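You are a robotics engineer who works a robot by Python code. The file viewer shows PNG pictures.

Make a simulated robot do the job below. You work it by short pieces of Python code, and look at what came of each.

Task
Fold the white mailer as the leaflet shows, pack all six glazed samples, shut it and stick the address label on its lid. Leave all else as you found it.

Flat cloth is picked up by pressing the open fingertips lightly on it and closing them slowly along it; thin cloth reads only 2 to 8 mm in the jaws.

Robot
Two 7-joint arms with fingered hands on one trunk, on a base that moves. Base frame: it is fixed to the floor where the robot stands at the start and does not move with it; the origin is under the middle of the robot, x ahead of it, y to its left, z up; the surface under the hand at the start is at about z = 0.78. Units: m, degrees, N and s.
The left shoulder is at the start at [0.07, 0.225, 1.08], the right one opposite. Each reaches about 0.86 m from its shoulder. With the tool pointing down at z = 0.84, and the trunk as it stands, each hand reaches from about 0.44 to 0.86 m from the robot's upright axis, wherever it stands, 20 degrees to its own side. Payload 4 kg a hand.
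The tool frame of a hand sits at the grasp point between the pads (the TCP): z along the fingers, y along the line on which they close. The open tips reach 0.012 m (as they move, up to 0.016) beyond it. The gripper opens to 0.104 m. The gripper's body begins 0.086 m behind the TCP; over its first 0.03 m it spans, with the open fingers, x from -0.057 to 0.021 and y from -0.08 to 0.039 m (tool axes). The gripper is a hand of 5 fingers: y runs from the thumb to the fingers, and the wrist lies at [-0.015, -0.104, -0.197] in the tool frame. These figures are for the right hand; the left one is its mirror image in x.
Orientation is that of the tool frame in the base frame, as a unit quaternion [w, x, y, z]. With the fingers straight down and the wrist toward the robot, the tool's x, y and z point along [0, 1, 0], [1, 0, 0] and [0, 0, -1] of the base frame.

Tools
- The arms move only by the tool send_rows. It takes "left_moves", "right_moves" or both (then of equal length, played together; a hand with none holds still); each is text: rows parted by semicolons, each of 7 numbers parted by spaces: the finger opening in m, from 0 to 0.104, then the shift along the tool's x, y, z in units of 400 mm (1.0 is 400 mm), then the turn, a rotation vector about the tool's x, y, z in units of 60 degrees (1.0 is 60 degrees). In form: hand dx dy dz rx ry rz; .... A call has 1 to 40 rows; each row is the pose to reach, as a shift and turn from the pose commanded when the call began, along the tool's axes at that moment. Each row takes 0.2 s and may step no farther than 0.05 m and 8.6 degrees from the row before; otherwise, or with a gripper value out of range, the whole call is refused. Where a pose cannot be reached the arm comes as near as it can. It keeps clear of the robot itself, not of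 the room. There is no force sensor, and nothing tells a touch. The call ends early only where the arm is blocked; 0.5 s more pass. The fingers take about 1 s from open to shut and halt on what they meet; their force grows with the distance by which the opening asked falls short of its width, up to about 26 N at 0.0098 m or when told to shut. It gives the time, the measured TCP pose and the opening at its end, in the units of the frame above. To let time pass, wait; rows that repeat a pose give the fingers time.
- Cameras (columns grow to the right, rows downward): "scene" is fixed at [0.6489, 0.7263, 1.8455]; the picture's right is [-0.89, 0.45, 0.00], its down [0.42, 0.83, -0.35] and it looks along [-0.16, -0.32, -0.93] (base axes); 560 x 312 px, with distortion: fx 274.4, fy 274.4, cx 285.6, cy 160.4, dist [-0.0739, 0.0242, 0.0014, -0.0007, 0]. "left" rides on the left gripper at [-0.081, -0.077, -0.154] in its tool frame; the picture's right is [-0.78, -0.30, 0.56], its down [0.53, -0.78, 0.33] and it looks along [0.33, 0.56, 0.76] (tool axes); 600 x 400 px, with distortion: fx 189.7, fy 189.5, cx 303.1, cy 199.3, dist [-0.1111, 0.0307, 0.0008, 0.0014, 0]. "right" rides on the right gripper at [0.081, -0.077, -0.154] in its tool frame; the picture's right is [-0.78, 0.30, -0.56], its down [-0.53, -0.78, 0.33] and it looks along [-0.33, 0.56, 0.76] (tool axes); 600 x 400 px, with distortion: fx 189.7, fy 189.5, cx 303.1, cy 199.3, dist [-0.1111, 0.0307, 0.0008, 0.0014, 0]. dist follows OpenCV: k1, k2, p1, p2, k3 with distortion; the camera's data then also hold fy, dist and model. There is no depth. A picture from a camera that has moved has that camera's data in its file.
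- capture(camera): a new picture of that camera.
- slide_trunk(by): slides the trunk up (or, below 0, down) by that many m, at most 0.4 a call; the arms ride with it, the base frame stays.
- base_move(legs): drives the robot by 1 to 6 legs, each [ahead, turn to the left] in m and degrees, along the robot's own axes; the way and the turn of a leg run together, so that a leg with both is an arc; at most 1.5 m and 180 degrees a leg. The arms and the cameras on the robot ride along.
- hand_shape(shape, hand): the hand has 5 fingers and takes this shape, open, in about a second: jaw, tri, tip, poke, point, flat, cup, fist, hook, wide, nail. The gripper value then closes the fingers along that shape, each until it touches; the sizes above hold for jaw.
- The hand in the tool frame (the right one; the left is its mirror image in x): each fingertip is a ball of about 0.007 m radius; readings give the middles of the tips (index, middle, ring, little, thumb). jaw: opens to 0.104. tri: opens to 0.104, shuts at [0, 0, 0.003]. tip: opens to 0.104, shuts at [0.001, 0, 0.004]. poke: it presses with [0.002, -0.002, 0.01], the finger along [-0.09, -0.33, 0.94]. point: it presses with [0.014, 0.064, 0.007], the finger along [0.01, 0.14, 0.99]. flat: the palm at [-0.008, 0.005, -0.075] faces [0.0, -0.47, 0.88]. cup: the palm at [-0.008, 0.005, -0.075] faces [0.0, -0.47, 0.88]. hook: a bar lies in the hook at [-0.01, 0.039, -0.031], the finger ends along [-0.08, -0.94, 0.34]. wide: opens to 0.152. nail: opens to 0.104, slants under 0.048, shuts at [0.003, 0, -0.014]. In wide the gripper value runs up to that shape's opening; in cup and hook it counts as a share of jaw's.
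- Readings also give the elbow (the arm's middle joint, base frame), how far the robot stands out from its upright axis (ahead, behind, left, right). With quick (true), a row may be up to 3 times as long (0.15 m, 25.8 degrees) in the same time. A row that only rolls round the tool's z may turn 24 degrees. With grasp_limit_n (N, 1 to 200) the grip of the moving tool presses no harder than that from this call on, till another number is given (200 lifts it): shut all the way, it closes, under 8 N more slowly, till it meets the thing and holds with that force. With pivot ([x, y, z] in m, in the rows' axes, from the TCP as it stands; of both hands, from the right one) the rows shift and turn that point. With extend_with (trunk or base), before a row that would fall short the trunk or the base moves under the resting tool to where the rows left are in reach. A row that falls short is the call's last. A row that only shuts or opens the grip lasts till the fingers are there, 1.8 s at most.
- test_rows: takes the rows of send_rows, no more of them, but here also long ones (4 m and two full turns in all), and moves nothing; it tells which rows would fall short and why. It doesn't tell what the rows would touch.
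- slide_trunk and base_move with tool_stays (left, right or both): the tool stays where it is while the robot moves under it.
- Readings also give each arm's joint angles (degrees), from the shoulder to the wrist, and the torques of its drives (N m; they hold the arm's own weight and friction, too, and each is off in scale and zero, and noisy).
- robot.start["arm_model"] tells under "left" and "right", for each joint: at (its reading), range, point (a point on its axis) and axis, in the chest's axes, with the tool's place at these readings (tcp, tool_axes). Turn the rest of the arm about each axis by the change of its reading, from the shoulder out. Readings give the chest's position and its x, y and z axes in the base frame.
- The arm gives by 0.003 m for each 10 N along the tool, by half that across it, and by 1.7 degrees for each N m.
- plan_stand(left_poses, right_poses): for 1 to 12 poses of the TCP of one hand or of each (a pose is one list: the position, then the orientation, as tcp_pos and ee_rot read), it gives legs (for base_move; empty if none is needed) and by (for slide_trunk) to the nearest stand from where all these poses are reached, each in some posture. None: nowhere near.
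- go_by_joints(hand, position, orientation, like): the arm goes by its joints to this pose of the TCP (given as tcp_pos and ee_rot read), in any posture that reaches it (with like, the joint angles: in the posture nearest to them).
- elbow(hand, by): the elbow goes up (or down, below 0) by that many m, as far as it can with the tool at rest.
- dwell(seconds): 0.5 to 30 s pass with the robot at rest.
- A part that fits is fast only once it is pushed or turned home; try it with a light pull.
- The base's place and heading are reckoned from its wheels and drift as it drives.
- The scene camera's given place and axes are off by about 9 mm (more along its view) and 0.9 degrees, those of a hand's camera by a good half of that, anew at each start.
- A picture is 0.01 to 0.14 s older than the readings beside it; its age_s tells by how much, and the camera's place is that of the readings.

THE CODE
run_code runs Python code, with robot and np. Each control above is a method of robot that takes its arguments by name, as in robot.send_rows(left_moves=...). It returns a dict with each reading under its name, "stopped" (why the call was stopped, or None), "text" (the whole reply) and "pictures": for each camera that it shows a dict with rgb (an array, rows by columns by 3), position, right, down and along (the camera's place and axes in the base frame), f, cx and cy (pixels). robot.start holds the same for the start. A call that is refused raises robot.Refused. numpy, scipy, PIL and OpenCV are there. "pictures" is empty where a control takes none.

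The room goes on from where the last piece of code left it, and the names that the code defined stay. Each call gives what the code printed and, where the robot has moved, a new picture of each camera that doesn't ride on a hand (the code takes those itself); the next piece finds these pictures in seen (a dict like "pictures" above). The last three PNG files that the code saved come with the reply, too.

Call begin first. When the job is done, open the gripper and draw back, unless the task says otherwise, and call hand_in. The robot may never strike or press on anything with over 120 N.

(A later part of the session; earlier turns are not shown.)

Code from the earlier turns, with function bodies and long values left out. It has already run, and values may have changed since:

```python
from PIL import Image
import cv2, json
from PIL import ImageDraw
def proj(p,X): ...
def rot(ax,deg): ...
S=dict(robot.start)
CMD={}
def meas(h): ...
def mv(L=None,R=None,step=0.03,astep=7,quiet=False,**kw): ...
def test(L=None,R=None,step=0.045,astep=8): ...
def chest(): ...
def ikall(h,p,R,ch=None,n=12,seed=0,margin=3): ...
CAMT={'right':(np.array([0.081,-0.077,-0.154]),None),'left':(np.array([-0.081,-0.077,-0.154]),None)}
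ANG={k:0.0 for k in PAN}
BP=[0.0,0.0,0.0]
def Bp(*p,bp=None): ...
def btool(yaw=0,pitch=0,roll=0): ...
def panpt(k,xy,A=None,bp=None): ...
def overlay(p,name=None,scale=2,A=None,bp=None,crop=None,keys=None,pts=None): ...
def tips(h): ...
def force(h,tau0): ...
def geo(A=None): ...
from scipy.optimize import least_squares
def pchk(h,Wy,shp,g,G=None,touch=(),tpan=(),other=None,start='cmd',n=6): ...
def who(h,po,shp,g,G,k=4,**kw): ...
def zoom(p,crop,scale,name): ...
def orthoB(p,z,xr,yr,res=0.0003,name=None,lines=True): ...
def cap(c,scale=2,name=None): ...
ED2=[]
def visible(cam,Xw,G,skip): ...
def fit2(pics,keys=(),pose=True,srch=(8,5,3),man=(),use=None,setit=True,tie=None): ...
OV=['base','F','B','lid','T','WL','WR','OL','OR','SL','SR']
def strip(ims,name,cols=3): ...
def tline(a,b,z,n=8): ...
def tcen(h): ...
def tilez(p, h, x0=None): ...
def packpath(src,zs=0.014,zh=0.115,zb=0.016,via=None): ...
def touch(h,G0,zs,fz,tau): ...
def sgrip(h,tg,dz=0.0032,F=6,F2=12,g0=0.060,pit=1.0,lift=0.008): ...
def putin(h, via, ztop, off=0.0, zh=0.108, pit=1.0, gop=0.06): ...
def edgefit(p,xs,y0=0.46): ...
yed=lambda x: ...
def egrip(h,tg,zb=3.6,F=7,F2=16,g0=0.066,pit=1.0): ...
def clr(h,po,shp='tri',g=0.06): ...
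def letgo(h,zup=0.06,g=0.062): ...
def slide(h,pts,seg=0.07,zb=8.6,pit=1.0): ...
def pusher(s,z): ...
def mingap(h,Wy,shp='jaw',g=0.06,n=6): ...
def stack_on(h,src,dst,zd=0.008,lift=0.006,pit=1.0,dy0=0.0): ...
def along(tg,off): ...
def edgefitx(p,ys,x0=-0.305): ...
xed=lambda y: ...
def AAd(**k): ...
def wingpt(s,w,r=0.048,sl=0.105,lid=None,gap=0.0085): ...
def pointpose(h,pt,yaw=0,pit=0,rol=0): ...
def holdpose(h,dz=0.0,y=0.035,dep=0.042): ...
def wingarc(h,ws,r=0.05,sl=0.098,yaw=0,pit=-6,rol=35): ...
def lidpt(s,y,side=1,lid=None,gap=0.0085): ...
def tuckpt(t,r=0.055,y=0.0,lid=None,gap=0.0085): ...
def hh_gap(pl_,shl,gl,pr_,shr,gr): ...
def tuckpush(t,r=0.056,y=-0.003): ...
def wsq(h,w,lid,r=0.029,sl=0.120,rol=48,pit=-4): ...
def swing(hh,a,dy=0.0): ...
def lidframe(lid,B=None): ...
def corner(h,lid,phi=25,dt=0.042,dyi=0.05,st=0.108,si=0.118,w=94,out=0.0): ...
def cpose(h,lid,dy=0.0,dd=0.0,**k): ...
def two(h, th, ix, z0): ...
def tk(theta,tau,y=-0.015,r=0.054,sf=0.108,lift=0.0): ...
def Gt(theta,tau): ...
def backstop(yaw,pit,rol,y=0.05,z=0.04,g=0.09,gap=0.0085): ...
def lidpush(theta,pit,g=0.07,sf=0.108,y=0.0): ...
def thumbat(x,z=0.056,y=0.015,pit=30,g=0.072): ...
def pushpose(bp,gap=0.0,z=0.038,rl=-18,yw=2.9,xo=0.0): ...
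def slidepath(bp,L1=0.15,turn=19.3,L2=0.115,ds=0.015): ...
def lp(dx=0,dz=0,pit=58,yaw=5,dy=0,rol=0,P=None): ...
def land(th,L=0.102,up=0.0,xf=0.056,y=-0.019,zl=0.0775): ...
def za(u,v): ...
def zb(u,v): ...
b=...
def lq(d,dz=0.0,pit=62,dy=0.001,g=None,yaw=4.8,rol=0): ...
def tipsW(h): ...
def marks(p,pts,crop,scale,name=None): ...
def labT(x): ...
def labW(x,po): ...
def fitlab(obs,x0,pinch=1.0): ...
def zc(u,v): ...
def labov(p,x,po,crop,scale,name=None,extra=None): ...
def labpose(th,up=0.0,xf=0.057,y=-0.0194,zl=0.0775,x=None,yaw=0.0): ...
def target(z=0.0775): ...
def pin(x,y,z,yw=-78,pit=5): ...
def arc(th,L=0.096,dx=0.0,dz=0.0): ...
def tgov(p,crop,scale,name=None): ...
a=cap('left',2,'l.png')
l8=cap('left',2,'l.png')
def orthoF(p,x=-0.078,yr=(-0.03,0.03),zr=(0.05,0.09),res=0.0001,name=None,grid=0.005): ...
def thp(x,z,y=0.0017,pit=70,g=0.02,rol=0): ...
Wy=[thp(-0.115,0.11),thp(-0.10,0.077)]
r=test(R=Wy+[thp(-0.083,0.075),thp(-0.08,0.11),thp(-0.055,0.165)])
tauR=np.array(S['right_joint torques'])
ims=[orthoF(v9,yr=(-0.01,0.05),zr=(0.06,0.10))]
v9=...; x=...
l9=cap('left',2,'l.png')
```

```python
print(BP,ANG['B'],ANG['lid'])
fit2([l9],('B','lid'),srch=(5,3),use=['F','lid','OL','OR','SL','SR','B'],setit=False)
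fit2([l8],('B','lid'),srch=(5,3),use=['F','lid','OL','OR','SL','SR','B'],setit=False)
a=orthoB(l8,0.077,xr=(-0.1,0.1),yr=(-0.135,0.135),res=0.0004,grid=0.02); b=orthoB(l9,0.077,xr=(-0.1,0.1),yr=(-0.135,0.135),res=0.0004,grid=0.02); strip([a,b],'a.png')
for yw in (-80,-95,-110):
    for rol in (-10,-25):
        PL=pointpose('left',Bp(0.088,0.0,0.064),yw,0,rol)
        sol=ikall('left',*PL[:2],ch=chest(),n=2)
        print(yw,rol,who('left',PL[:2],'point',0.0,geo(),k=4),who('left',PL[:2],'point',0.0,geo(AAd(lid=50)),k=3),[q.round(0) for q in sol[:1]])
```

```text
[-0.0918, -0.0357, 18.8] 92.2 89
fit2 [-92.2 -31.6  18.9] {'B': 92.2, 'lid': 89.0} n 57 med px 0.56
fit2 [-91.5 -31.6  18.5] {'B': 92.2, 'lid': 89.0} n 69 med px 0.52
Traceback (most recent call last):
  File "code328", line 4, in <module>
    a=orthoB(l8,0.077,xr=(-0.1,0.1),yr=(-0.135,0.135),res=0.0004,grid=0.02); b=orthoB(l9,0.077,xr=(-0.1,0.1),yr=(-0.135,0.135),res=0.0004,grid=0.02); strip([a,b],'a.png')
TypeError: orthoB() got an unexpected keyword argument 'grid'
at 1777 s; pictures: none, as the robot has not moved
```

```python
def topv(p,z=0.077,xr=(-0.1,0.1),yr=(-0.135,0.135),res=0.0004,grid=0.02,name=None):
    xs=np.arange(xr[1],xr[0],-res); ys=np.arange(yr[1],yr[0],-res); Yy,Xx=np.meshgrid(ys,xs)
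    uv=proj(p,Bp(np.stack([Xx.ravel(),Yy.ravel(),np.full(Xx.size,z)],1))).astype(np.float32)
    I=Image.fromarray(cv2.remap(p['rgb'],uv[:,0].reshape(Xx.shape),uv[:,1].reshape(Xx.shape),cv2.INTER_CUBIC)); d=ImageDraw.Draw(I,'RGBA')
    if grid:
        for x_ in np.arange(np.ceil(xr[0]/grid)*grid,xr[1],grid): r=(xr[1]-x_)/res; d.line([(0,r),(I.width,r)],fill=(255,0,0,50)); d.text((2,r),'%.0f'%(x_*1000),fill=(0,60,255,255))
        for y_ in np.arange(np.ceil(yr[0]/grid)*grid,yr[1],grid): c=(yr[1]-y_)/res; d.line([(c,0),(c,I.height)],fill=(255,0,0,50)); d.text((c,2),'%.0f'%(y_*1000),fill=(0,60,255,255))
    if name: I.save(name)
    return I
strip([topv(l8),topv(l9)],'a.png')
for yw in (-80,-95,-110):
    for rol in (-10,-25):
        PL=pointpose('left',Bp(0.088,0.0,0.064),yw,0,rol)
        sol=ikall('left',*PL[:2],ch=chest(),n=2)
        print(yw,rol,who('left',PL[:2],'point',0.0,geo(),k=4),who('left',PL[:2],'point',0.0,geo(AAd(lid=50)),k=3),[q.round(0) for q in sol[:1]])
```

```text
(p, z, xr, yr, res=0.0003, name=None, lines=True)
-80 -10 {'t2': 2, 'itip': 6, 'i2': 7, 't1': 8} {'t2': 2, 'itip': 6, 'i2': 7} [array([ 58.,  16., -59.,  51.,  85., -62., -42.])]
-80 -25 {'t2': 5, 'itip': 6, 'i2': 8, 't1': 11} {'t2': 5, 'itip': 6, 'i2': 8} [array([ 66.,   3., -56.,  16.,  98., -74., -58.])]
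-95 -10 {'itip': 6, 'i2': 7, 't2': 11, 'i1': 13} {'itip': 6, 'i2': 7, 't2': 11} [array([ 67.,   2., -59.,  19.,  94., -73., -72.])]
-95 -25 {'itip': 6, 'i2': 8, 't2': 16, 'i1': 17} {'itip': 6, 'i2': 8, 't2': 16} []
-110 -10 {'itip': 6, 'i2': 7, 'i1': 13, 'ttip': 21} {'itip': 6, 'i2': 7, 'i1': 13} []
-110 -25 {'itip': 6, 'i2': 8, 'i1': 17, 'ttip': 26} {'itip': 6, 'i2': 8, 'i1': 17} []
at 1777 s; pictures: a.png
```

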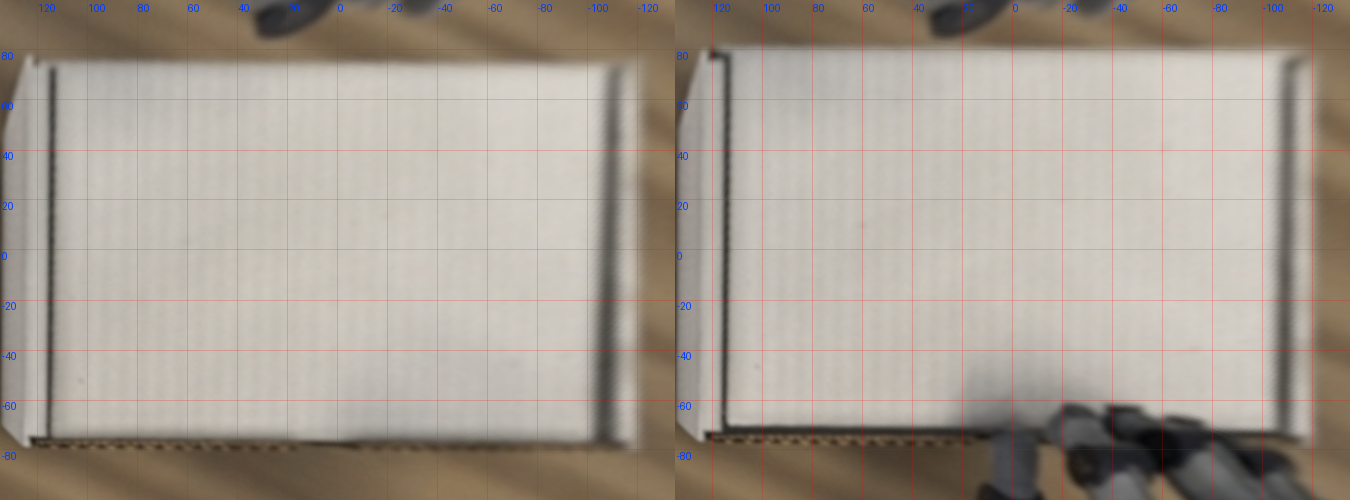

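```python
BP[0]+=0.002*np.cos(np.radians(18.8)); BP[1]+=0.002*np.sin(np.radians(18.8)); ANG['B']=89.5; ANG['lid']=90
def bst(x,z=0.064,y=0.008): return pointpose('left',Bp(x,y,z),-89,0,-12)+(0.0,)
Wl=[bst(0.096,0.115),bst(0.094)]
pchk('left',Wl,'point',0.0); print(who('left',bst(0.0855)[:2],'point',0.0,geo(),k=5))
r=test(L=Wl)
if 'every row' in r['text']:
    mv(R=[thp(-0.092,0.083,y=0.0025),thp(-0.092,0.0755,y=0.0025)],step=0.004,quiet=True)
    mv(L=Wl,step=0.012); tauL=np.array(S['left_joint torques']); tauR=np.array(S['right_joint torques'])
    for x in np.arange(0.091,0.082,-0.0015):
        mv(L=[bst(x)],step=0.002,quiet=True); f=force('left',tauL)@rot([0,0,1],BP[2]); print(round(x,4),tips('left')[0].round(1),f.round(1))
        if f[0]>3: break
    xb=x
    v9=cap('right',2,'r.png'); l9=cap('left',2,'l.png'); topv(l9,name='a.png')
```

```text
gaps ['itip 34', 'itip 9']
{'itip': 0, 'i2': 2, 't2': 3, 'i1': 7, 'ttip': 8}
5 rows: every row is in reach
left fingertips at the last pose, as now bent (base frame): [[0.364, 0.565, 0.843], [0.355, 0.642, 0.894], [0.367, 0.653, 0.896], [0.377, 0.66, 0.898], [0.347, 0.593, 0.87]]
left p [0.342  0.6262 0.8408] err mm [ 0.5  2.  -0.3] deg 0.3 gap 0.096 q [64.7, 5.8, -54.7, 25.0, 90.1, -72.0, -64.8] elb [0.0295, 0.7199, 1.0992]
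0.091 [93.5  9.1 65.2] [0.2 0.4 0.7]
0.0895 [90.   8.  64.5] [ 0.5 -0.8 -0.8]
0.088 [89.6 10.5 64.3] [-0.2  0.6  0.3]
0.0865 [86.6  9.2 63.7] [0.2 0.4 1.1]
0.085 [85.7 10.4 64.9] [0.5 0.6 1. ]
0.0835 [84.3  8.5 63.9] [1.5 0.9 1.1]
at 1784 s; pictures: scene, r.png, l.png, a.png
```

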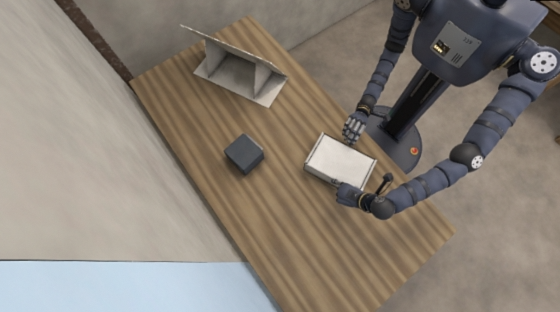

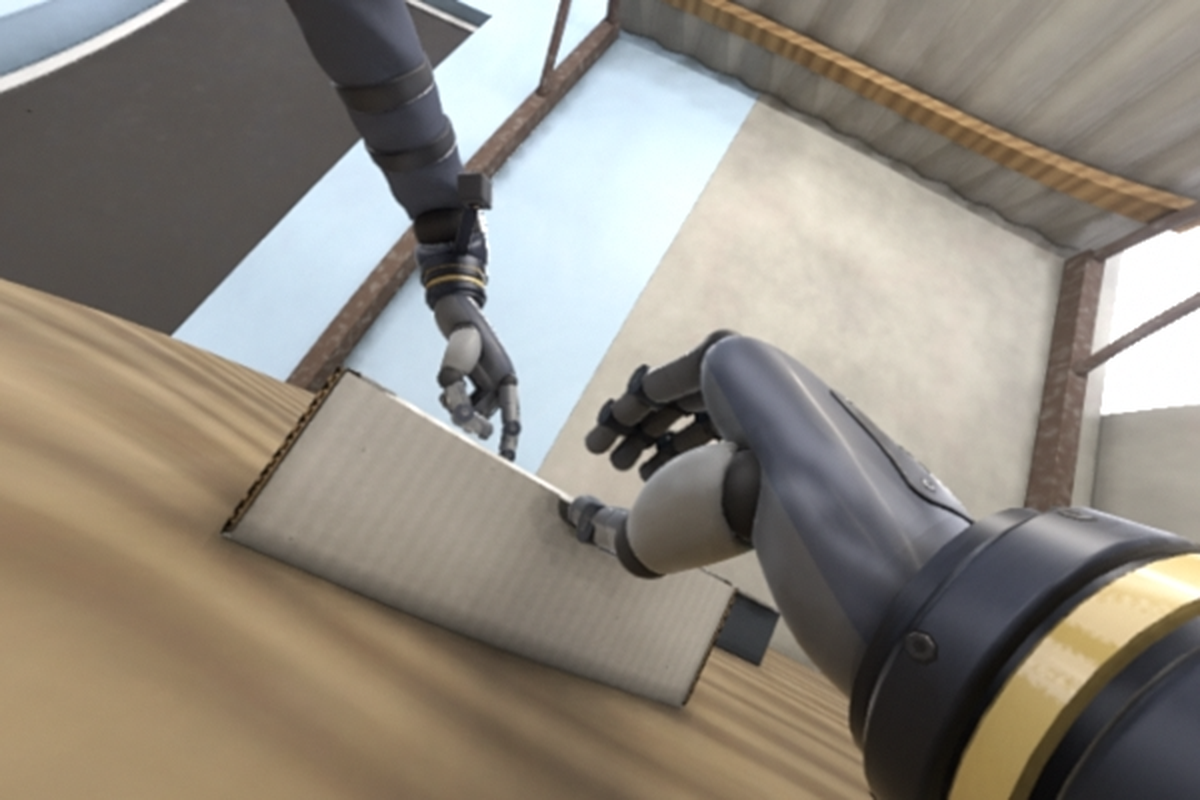

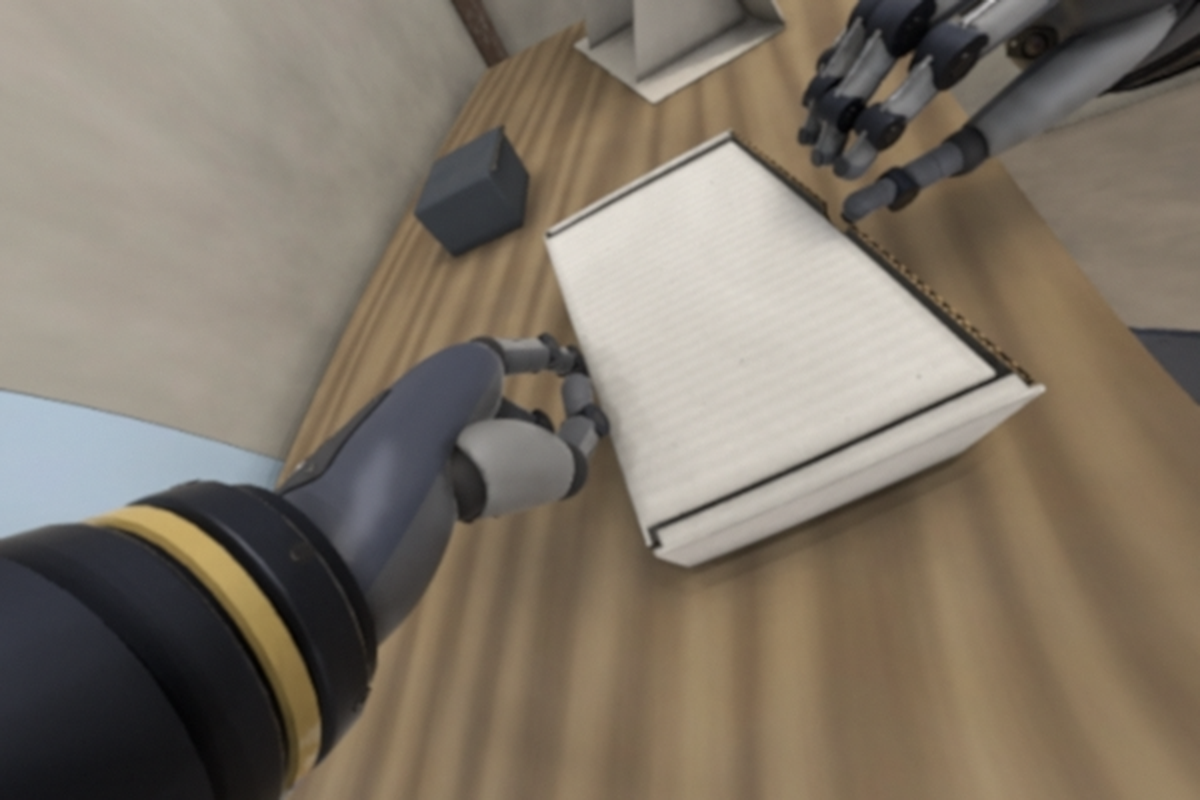

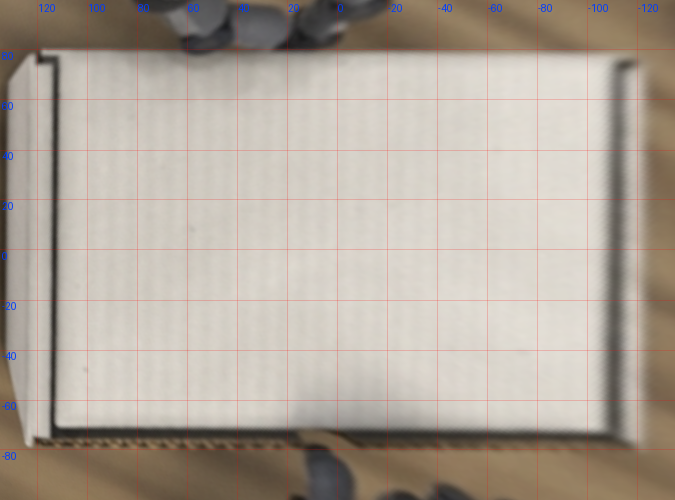

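```python
xb=0.0815; mv(L=[bst(xb)],step=0.002,quiet=True); print((force('left',tauL)@rot([0,0,1],BP[2])).round(1))
mv(R=[thp(-0.087,0.0752,y=0.0025)],step=0.003,quiet=True); tauR=np.array(S['right_joint torques'])
for x in np.arange(-0.085,-0.072,0.0015):
    mv(R=[thp(x,0.0752,y=0.0025)],step=0.002,quiet=True); f=force('right',tauR)@rot([0,0,1],BP[2]); fl=force('left',tauL)@rot([0,0,1],BP[2]); print(round(x,4),tips('right')[4].round(1),f.round(1),tips('left')[0].round(1),fl.round(1))
    if f[0]<-7.5: break
xq=x
v9=cap('right',2,'r.png'); l9=cap('left',2,'l.png')
strip([orthoF(v9,yr=(-0.01,0.05),zr=(0.05,0.10)),topv(l9)],'a.png')
```

```text
[3.1 0.9 1.5]
-0.085 [-83.6   3.5  74.4] [-1.6 -0.8 -0.2] [82.6  8.  64. ] [ 4.2 -0.  -0. ]
-0.0835 [-82.2   2.   73.8] [-4.9 -1.1  0.3] [82.5  8.  64. ] [ 3.9  0.3 -0. ]
-0.082 [-82.1   1.9  73.8] [-3.4  0.6  0.2] [82.4  8.  64. ] [4.3 0.1 0.1]
-0.0805 [-82.2   3.1  73.9] [-5.3  0.5 -0.1] [82.4  9.3 64.4] [4.8 0.3 0.5]
-0.079 [-81.9   3.5  74. ] [-5.5 -0.7 -0.2] [82.1  9.1 64.6] [ 5.5  0.9 -0.2]
-0.0775 [-81.2   3.1  75.6] [-7.9  0.3 -0.6] [83.3  8.7 63.2] [7.5 1.1 0.3]
at 1789 s; pictures: scene, r.png, l.png, a.png
```

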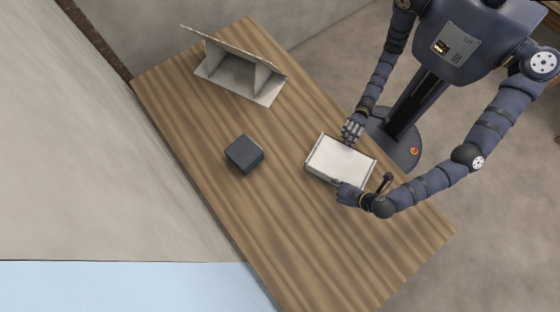

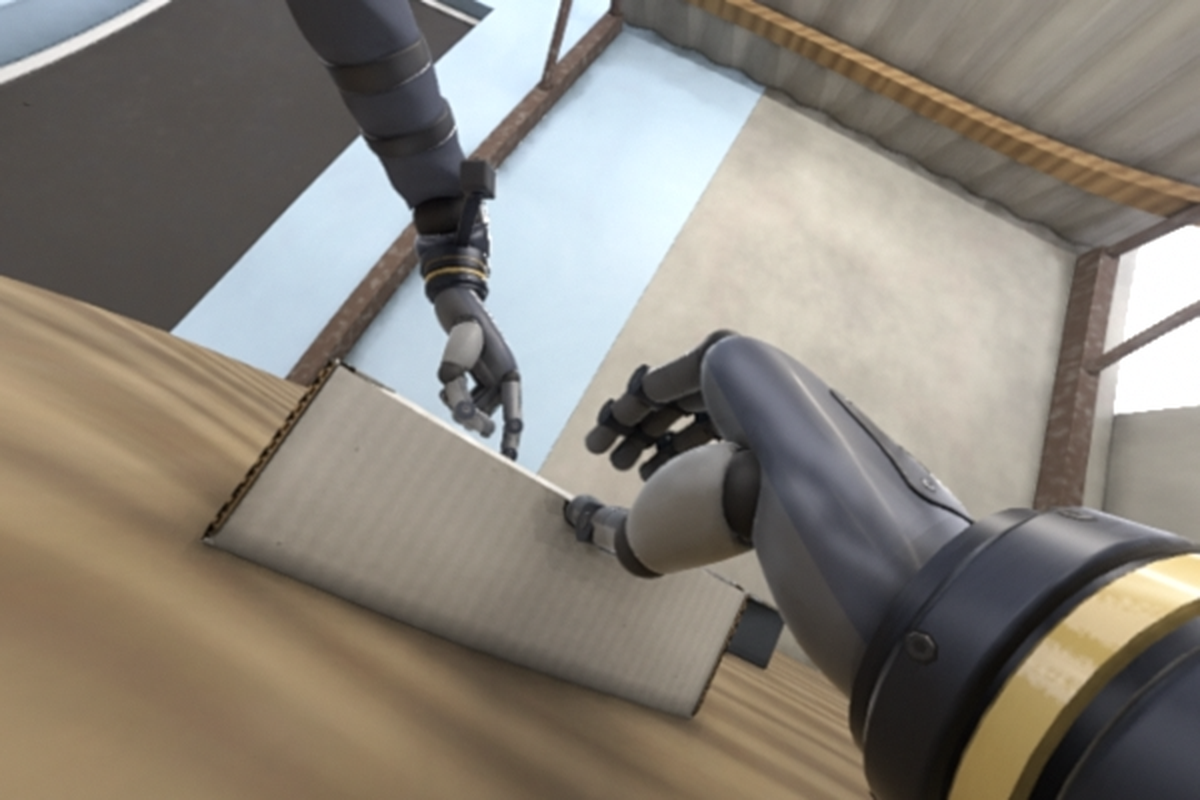

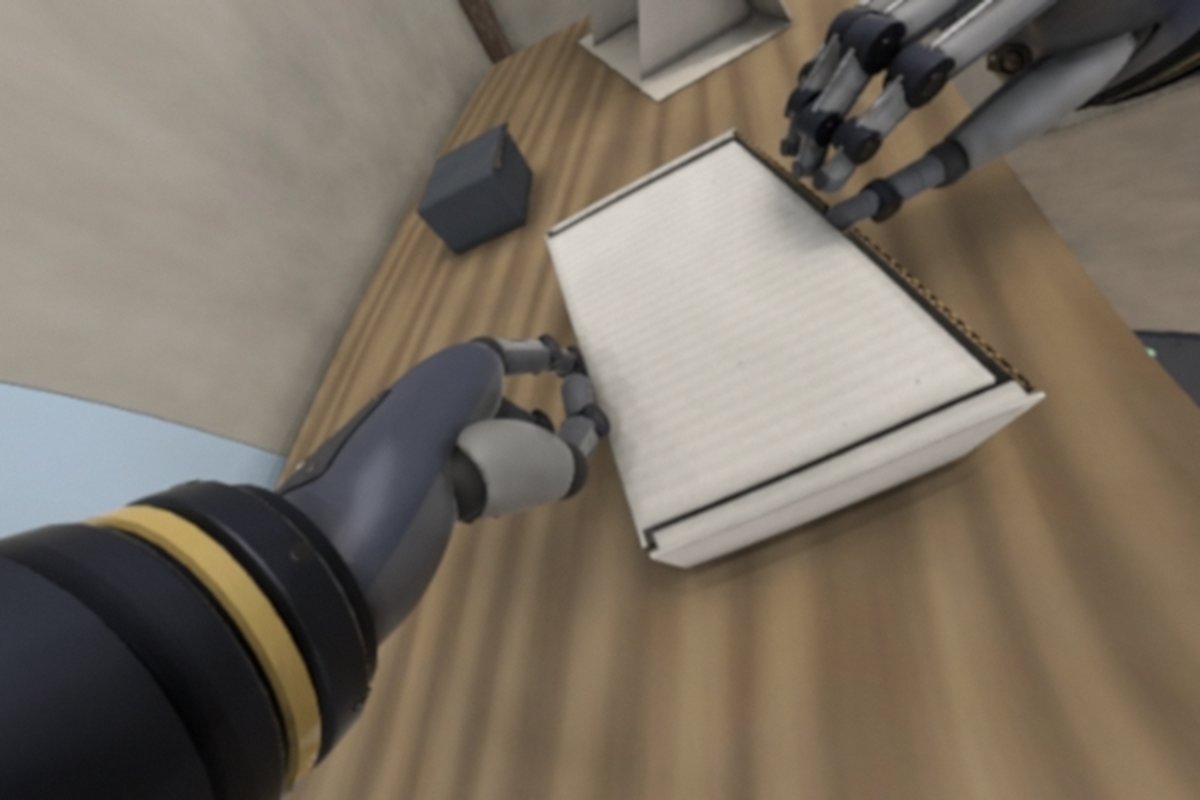

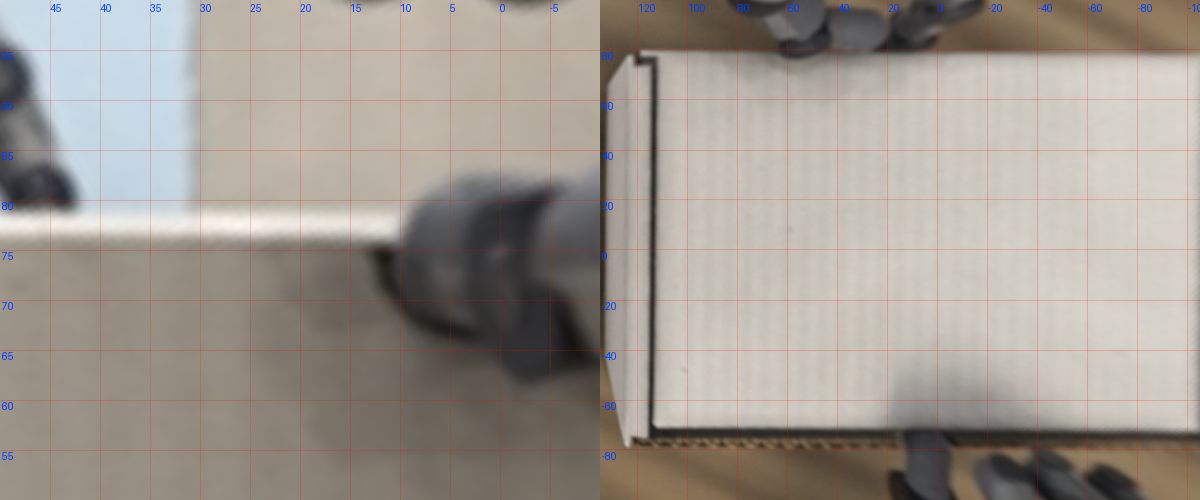

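```python
def tarc(dz,rad,pit=70):
    a=np.arcsin(dz/0.158); return thp(0.077-rad*np.cos(a),0.0752+rad*np.sin(a),y=0.0025,pit=pit)
rad=0.077-xq; ims=[]
for dz in (0.003,0.006,0.009,0.012):
    mv(R=[tarc(dz,rad)],step=0.001,quiet=True); f=force('right',tauR)@rot([0,0,1],BP[2]); fl=force('left',tauL)@rot([0,0,1],BP[2]); print(dz,round(rad,4),tips('right')[4].round(1),f.round(1),fl.round(1))
    v9=cap('right',2,'r.png'); ims.append(orthoF(v9,yr=(-0.005,0.035),zr=(0.06,0.105)))
    if fl[0]<6: rad-=0.001
strip(ims,'a.png'); l9=cap('left',2,'l.png')
```

```text
0.003 0.1545 [-80.    2.6  76. ] [-7.7 -0.5 -1.2] [8.2 0.6 0.3]
0.006 0.1545 [-80.7   2.8  79.3] [-5.2 -0.2 -1.1] [8.9 0.3 0.9]
0.009 0.1545 [-79.4   2.7  82.1] [-8.2 -0.  -1.2] [ 9.2 -0.1 -0.8]
0.012 0.1545 [-79.4   4.   86.5] [-4.6 -0.2 -1. ] [ 9.5 -0.7  0. ]
at 1793 s; pictures: scene, r.png, a.png, l.png
```

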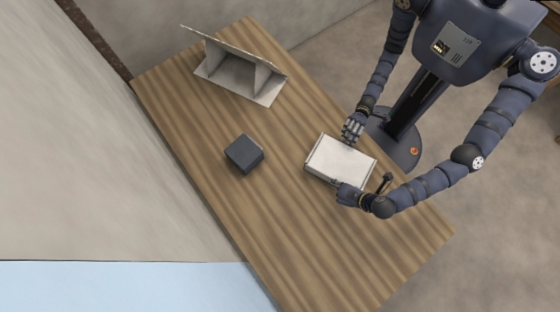

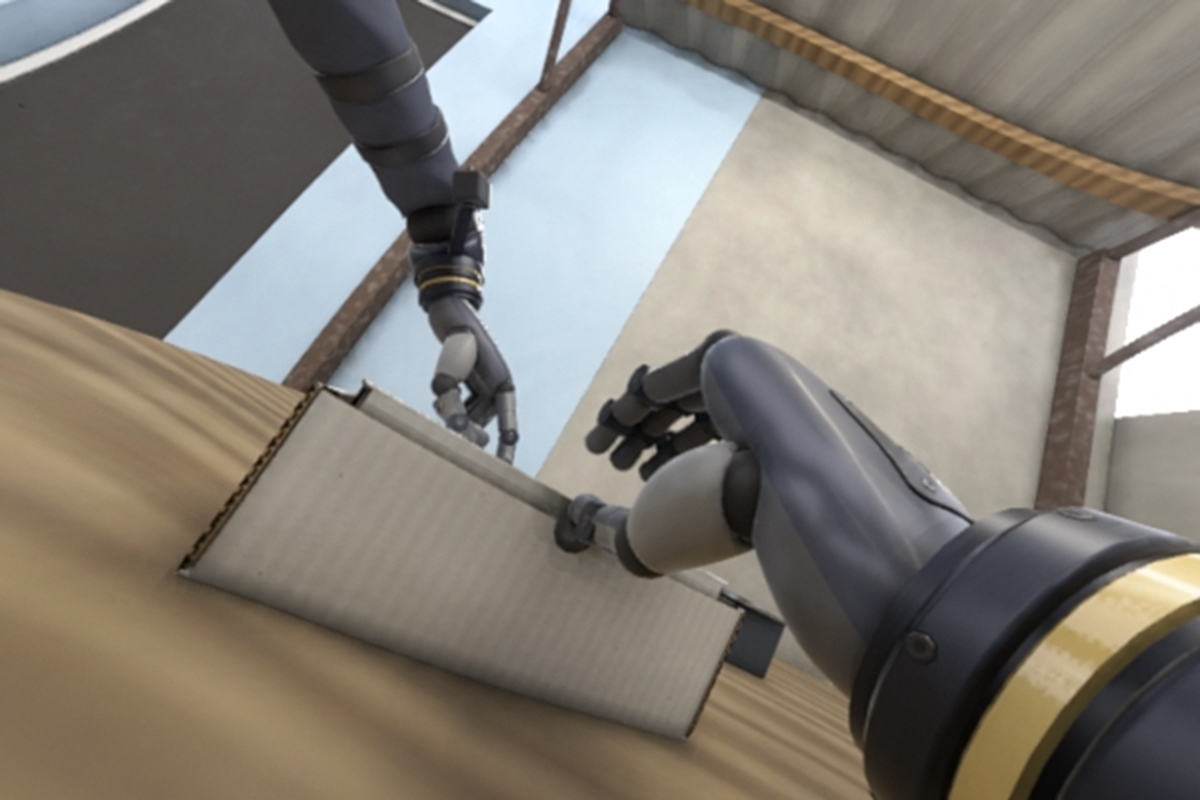

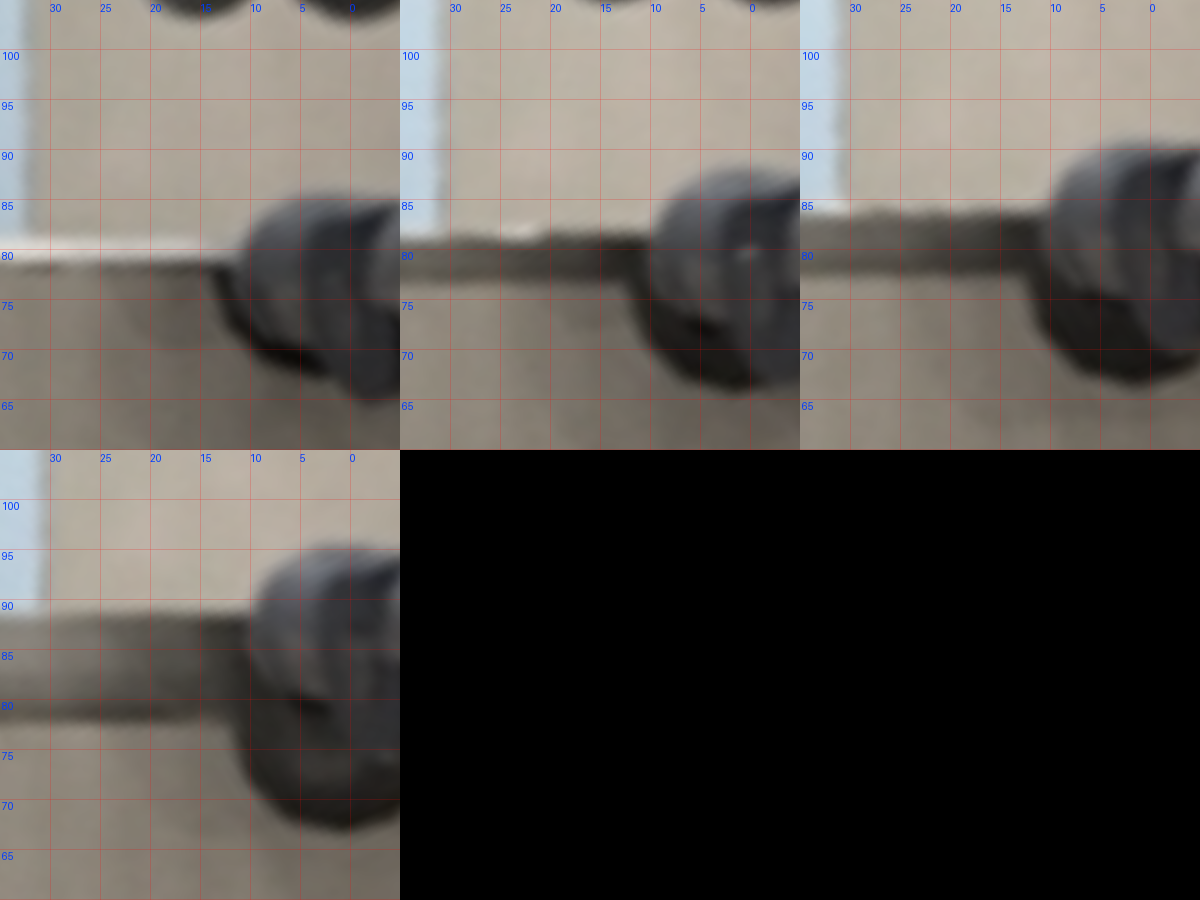

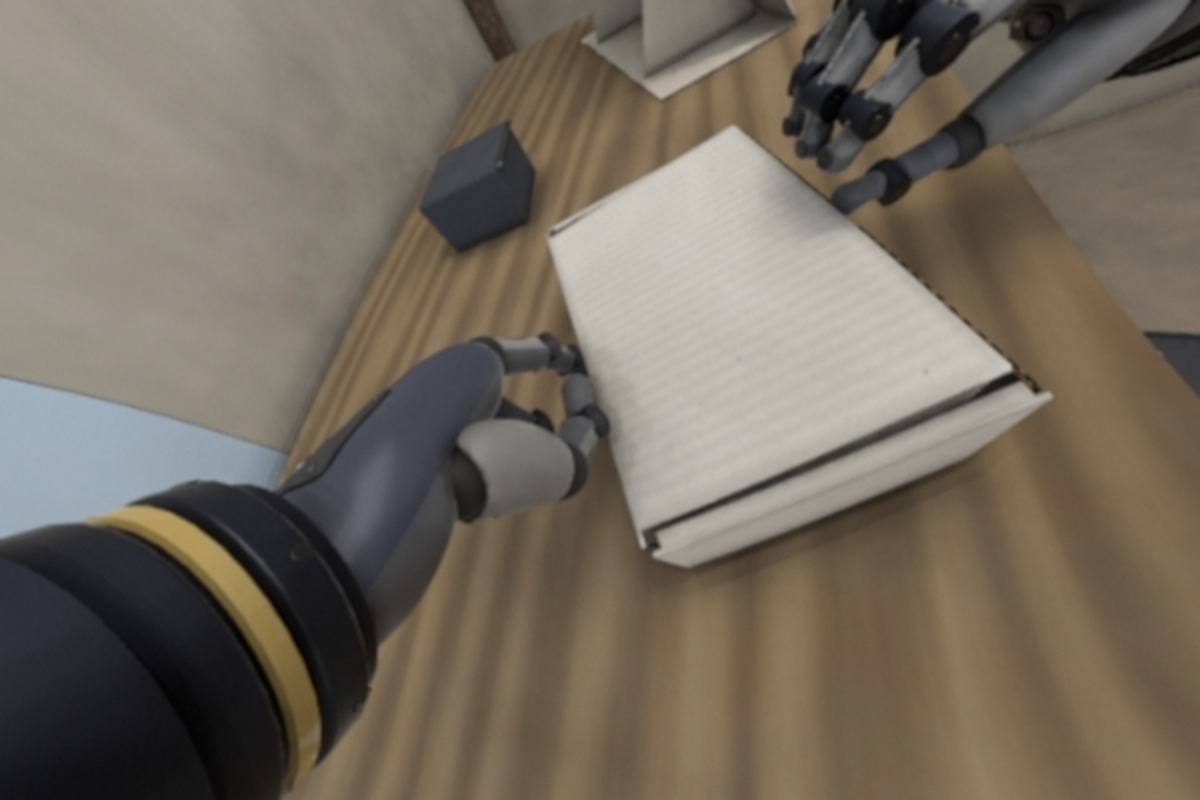

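```python
for dz in (0.02,0.028,0.036,0.044,0.052):
    mv(R=[tarc(dz-0.004,rad),tarc(dz,rad)],step=0.002,quiet=True); f=force('right',tauR)@rot([0,0,1],BP[2]); fl=force('left',tauL)@rot([0,0,1],BP[2]); print(dz,round(rad,4),tips('right')[4].round(1),f.round(1),fl.round(1))
    if fl[0]<6: rad-=0.001
    if fl[0]>10: rad+=0.001
v9=cap('right',2,'r.png'); l9=cap('left',2,'l.png')
```

```text
0.02 0.1545 [-78.3   3.1  92.3] [-5.5 -0.4 -1.1] [ 9.3 -1.  -0.1]
0.028 0.1545 [-75.9   2.6 101.6] [-7.  -1.1 -0.8] [10.5 -0.5  0.1]
0.036 0.1555 [-77.    2.6 109.8] [-4.7 -2.1 -0.9] [ 9.1 -0.   0.8]
0.044 0.1555 [-73.8   4.  117.4] [-5.6  0.4 -0.3] [9.2 0.1 0.6]
0.052 0.1555 [-72.6   4.6 126.6] [-6.8  1.1 -0. ] [ 9.   0.7 -0.5]
at 1799 s; pictures: scene, r.png, l.png
```

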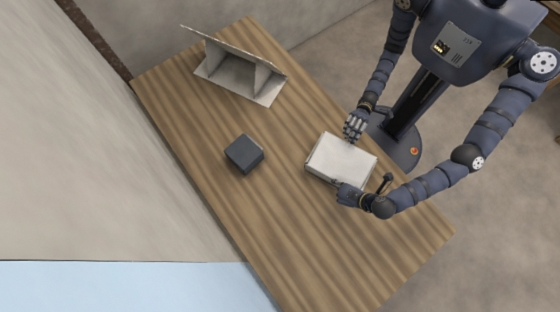

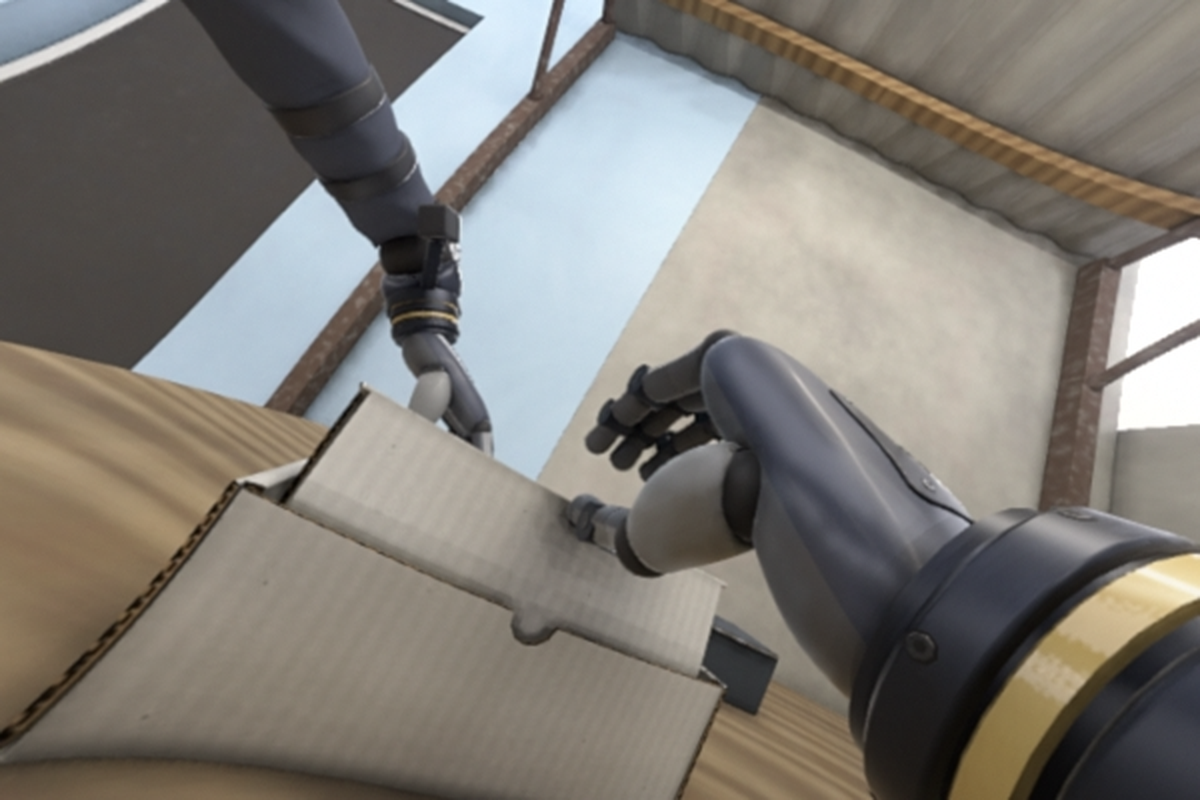

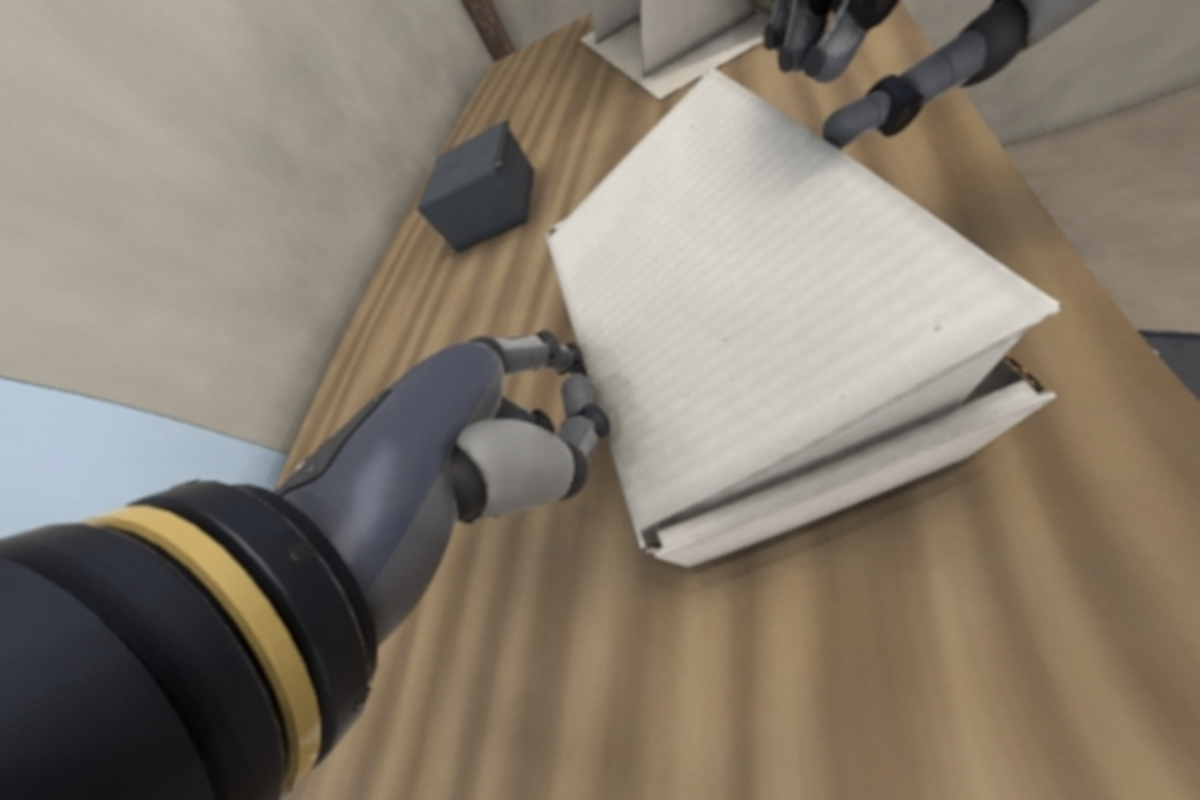

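```python
mv(R=[tarc(0.053,rad+0.004),tarc(0.053,rad+0.012)],step=0.0015,quiet=True)
mv(L=[bst(0.094)],step=0.003,quiet=True)
v9=cap('right',2,'r.png'); l9=cap('left',2,'l.png')
for n_ in ('TB','TR','TT','ST','TY','TK'):
    print(n_,str(globals()[n_])[:200])
ANG['lid']=71; ANG['T']=101
overlay(v9,'r.png',2,keys=OV); overlay(l9,'l.png',2,keys=OV)
```

```text
TB [-0.081  0.452 -3.3  ]
TR [-0.0365  0.3574 -6.1756]
TT [-0.2114 -0.1275 -5.9173]
ST (-0.03, 0.355, -3)
TY [-0.1131 -0.1156 -5.4632]
TK [-0.1125 -0.1191 -7.1344]
at 1803 s; pictures: scene, r.png, l.png
```

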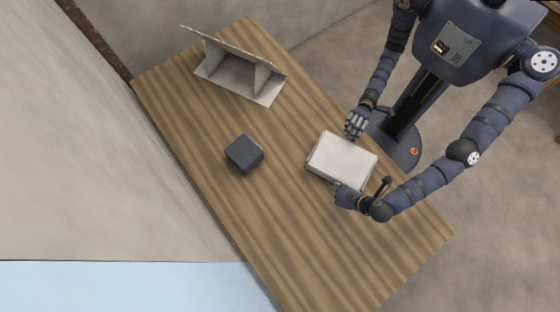

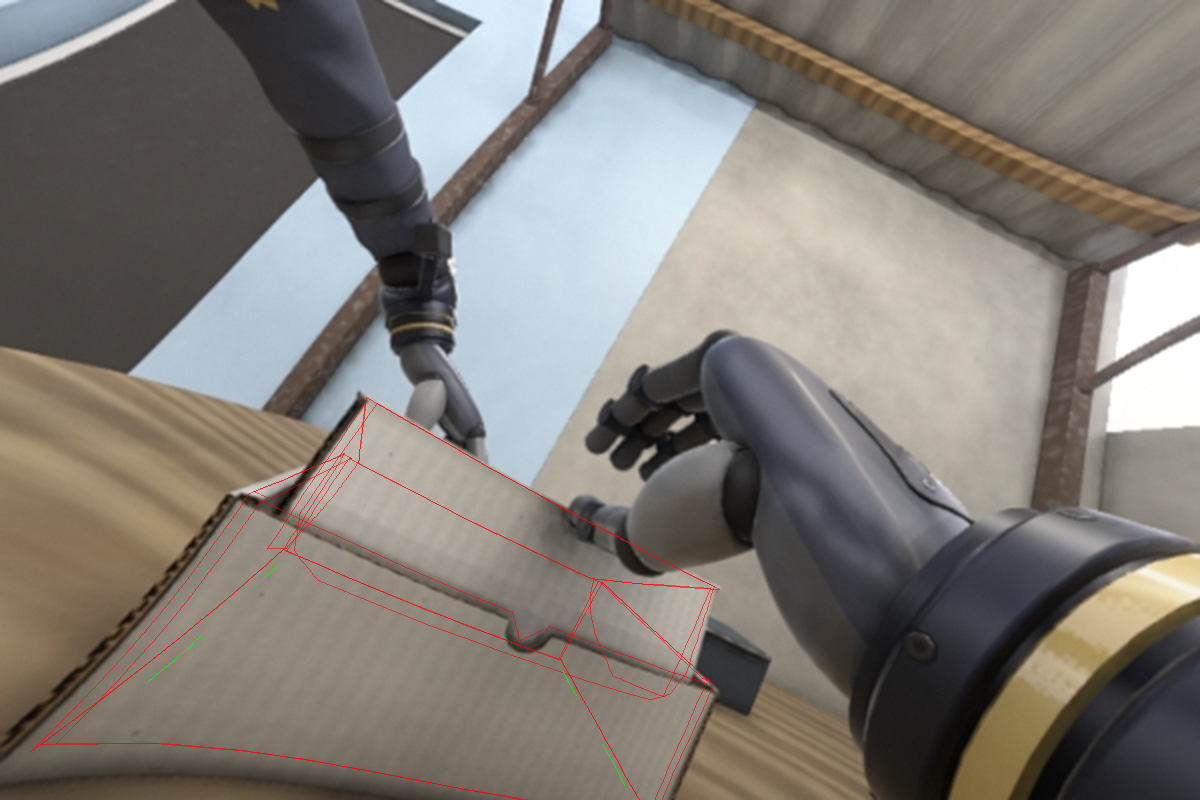

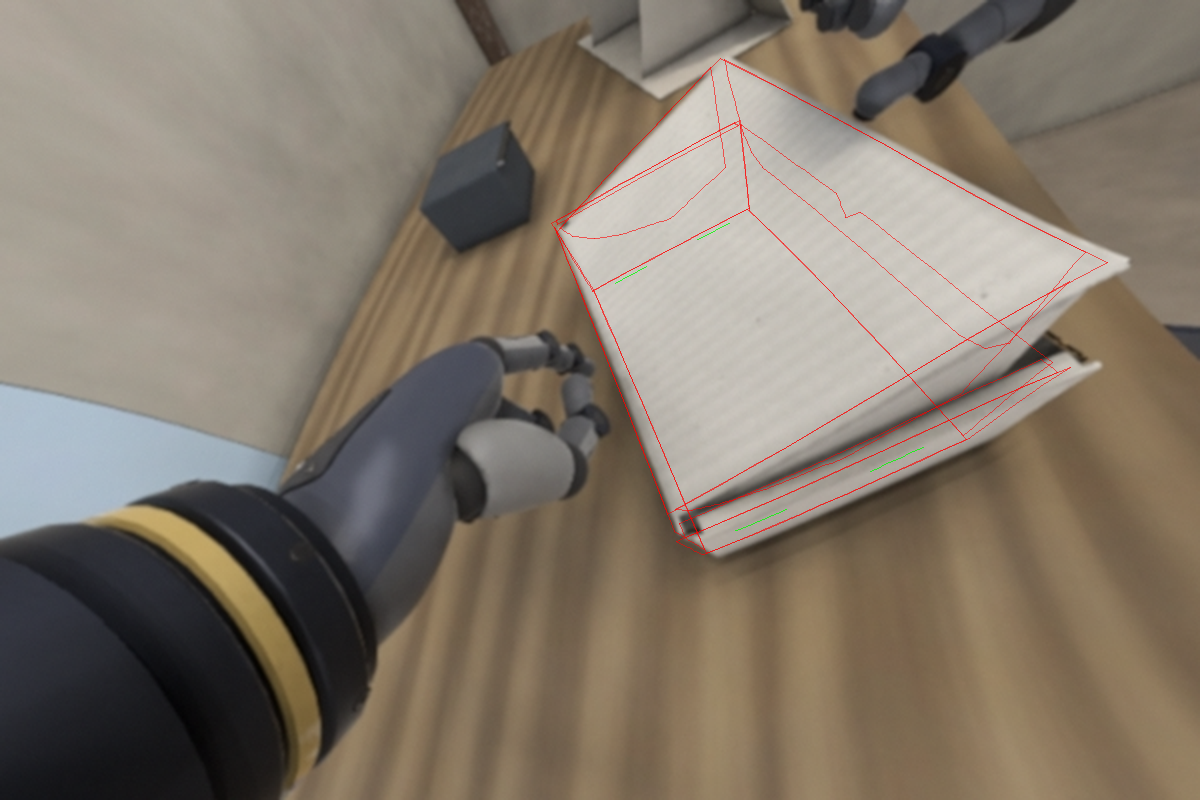

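```python
BP[0]-=0.002; BP[1]+=0.002
fit2([l9,v9],('lid',),srch=(6,4,3),use=['F','lid','OL','OR','SL','SR','B'])
G=geo(); gx,gy=np.meshgrid(np.linspace(-0.05,0.05,21),np.linspace(-0.055,0.018,15)); PTS=Bp(np.stack([gx.ravel(),gy.ravel(),np.full(gx.size,0.051)],1))
best=[]
for cy in (0.16,0.19):
    for cx in np.arange(-0.13,-0.06,0.005):
        for cz in np.arange(0.09,0.17,0.005):
            best.append((visible(Bp(cx,cy,cz),PTS,G,'base').sum(),cy,round(cx,3),round(cz,3)))
best.sort(reverse=True); print(best[:8],[b for b in best if b[1]==0.19][:4],len(PTS))
print(CAMT if np.size(CAMT)<60 else type(CAMT))
p_,R_=meas('left'); print(R_.T@(np.array(l9['position'])-p_))
```

```text
fit2 [-99.2 -33.8  19. ] {'lid': 71.0} n 75 med px 0.70
[(np.int64(130), 0.16, np.float64(-0.09), np.float64(0.095)), (np.int64(130), 0.16, np.float64(-0.095), np.float64(0.095)), (np.int64(127), 0.16, np.float64(-0.085), np.float64(0.095)), (np.int64(127), 0.16, np.float64(-0.095), np.float64(0.1)), (np.int64(125), 0.16, np.float64(-0.1), np.float64(0.095)), (np.int64(124), 0.16, np.float64(-0.09), np.float64(0.1)), (np.int64(122), 0.16, np.float64(-0.08), np.float64(0.095)), (np.int64(121), 0.16, np.float64(-0.085), np.float64(0.1))] [(np.int64(97), 0.19, np.float64(-0.11), np.float64(0.105)), (np.int64(95), 0.19, np.float64(-0.115), np.float64(0.105)), (np.int64(94), 0.19, np.float64(-0.105), np.float64(0.105)), (np.int64(93), 0.19, np.float64(-0.095), np.float64(0.105))] 315
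{'right': (array([ 0.0784, -0.0695, -0.1533]), array([[-0.7735, -0.5384, -0.3344],
       [ 0.3029, -0.7775,  0.5512],
       [-0.5567,  0.3251,  0.7644]])), 'left': (array([-0.0864, -0.0804, -0.1585]), array([[-0.7833,  0.5334,  0.3193],
       [-0.3027, -0.7759,  0.5535],
       [ 0.543 ,  0.3368,  0.7692]]))}
[-0.0864 -0.0798 -0.1603]
at 1803 s; pictures: none, as the robot has not moved
```

```python
print(set(e[0] for e in ED2))
def fitman(obs,keys=(),setit=True,w=0.02):
    # obs: (pic, panel, (x,y) on the blank, (u,v) in the 2x picture)
    x0=np.r_[BP[0]*1000,BP[1]*1000,BP[2],[ANG[k] for k in keys]].astype(float)
    def st(x): return AAd(**dict(zip(keys,x[3:]))),[x[0]/1000,x[1]/1000,x[2]]
    def res(x):
        A_,b_=st(x); return np.concatenate([(x-x0)*w]+[proj(p,panpt(k,[pt],A_,b_))[0]-(np.array(uv)/2-0.5) for p,k,pt,uv in obs])
    s=least_squares(res,x0,loss='soft_l1'); A_,b_=st(s.x); print(s.x.round(1),s.fun[len(x0):].reshape(-1,2).round(1).tolist())
    if setit: BP[:]=b_; ANG.update(A_)
BP[:]=[-0.092,-0.033,18.8]
fitman([(l9,'lid',(302,110),(1124,262)),(l9,'lid',(302,-110),(721,60)),(l9,'OL',(-78,196.5),(1098,365)),(l9,'OL',(78,120),(720,555)),(l9,'lid',(152,110),(682,523)),
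        (v9,'OL',(-78,196.5),(230,494)),(v9,'OR',(-78,-196.5),(717,690)),(v9,'lid',(302,110),(362,395)),(v9,'lid',(302,-110),(717,589))],('lid','B'))
strip([overlay(v9,None,1.5,keys=OV,crop=(0,150,420,400)),overlay(l9,None,1.5,keys=OV,crop=(250,0,600,300))],'a.png')
```

```text
{'F', 'WL', 'WR', 'OL', 'T', 'B', 'OR'}
[-96.3 -34.3  19.5  75.   85.5] [[0.7, 0.7], [-0.1, -0.1], [0.7, -1.7], [-0.9, 0.7], [-3.3, -1.1], [2.1, 0.7], [-0.0, -0.4], [-0.5, -0.1], [-0.3, -0.3]]
at 1803 s; pictures: a.png
```

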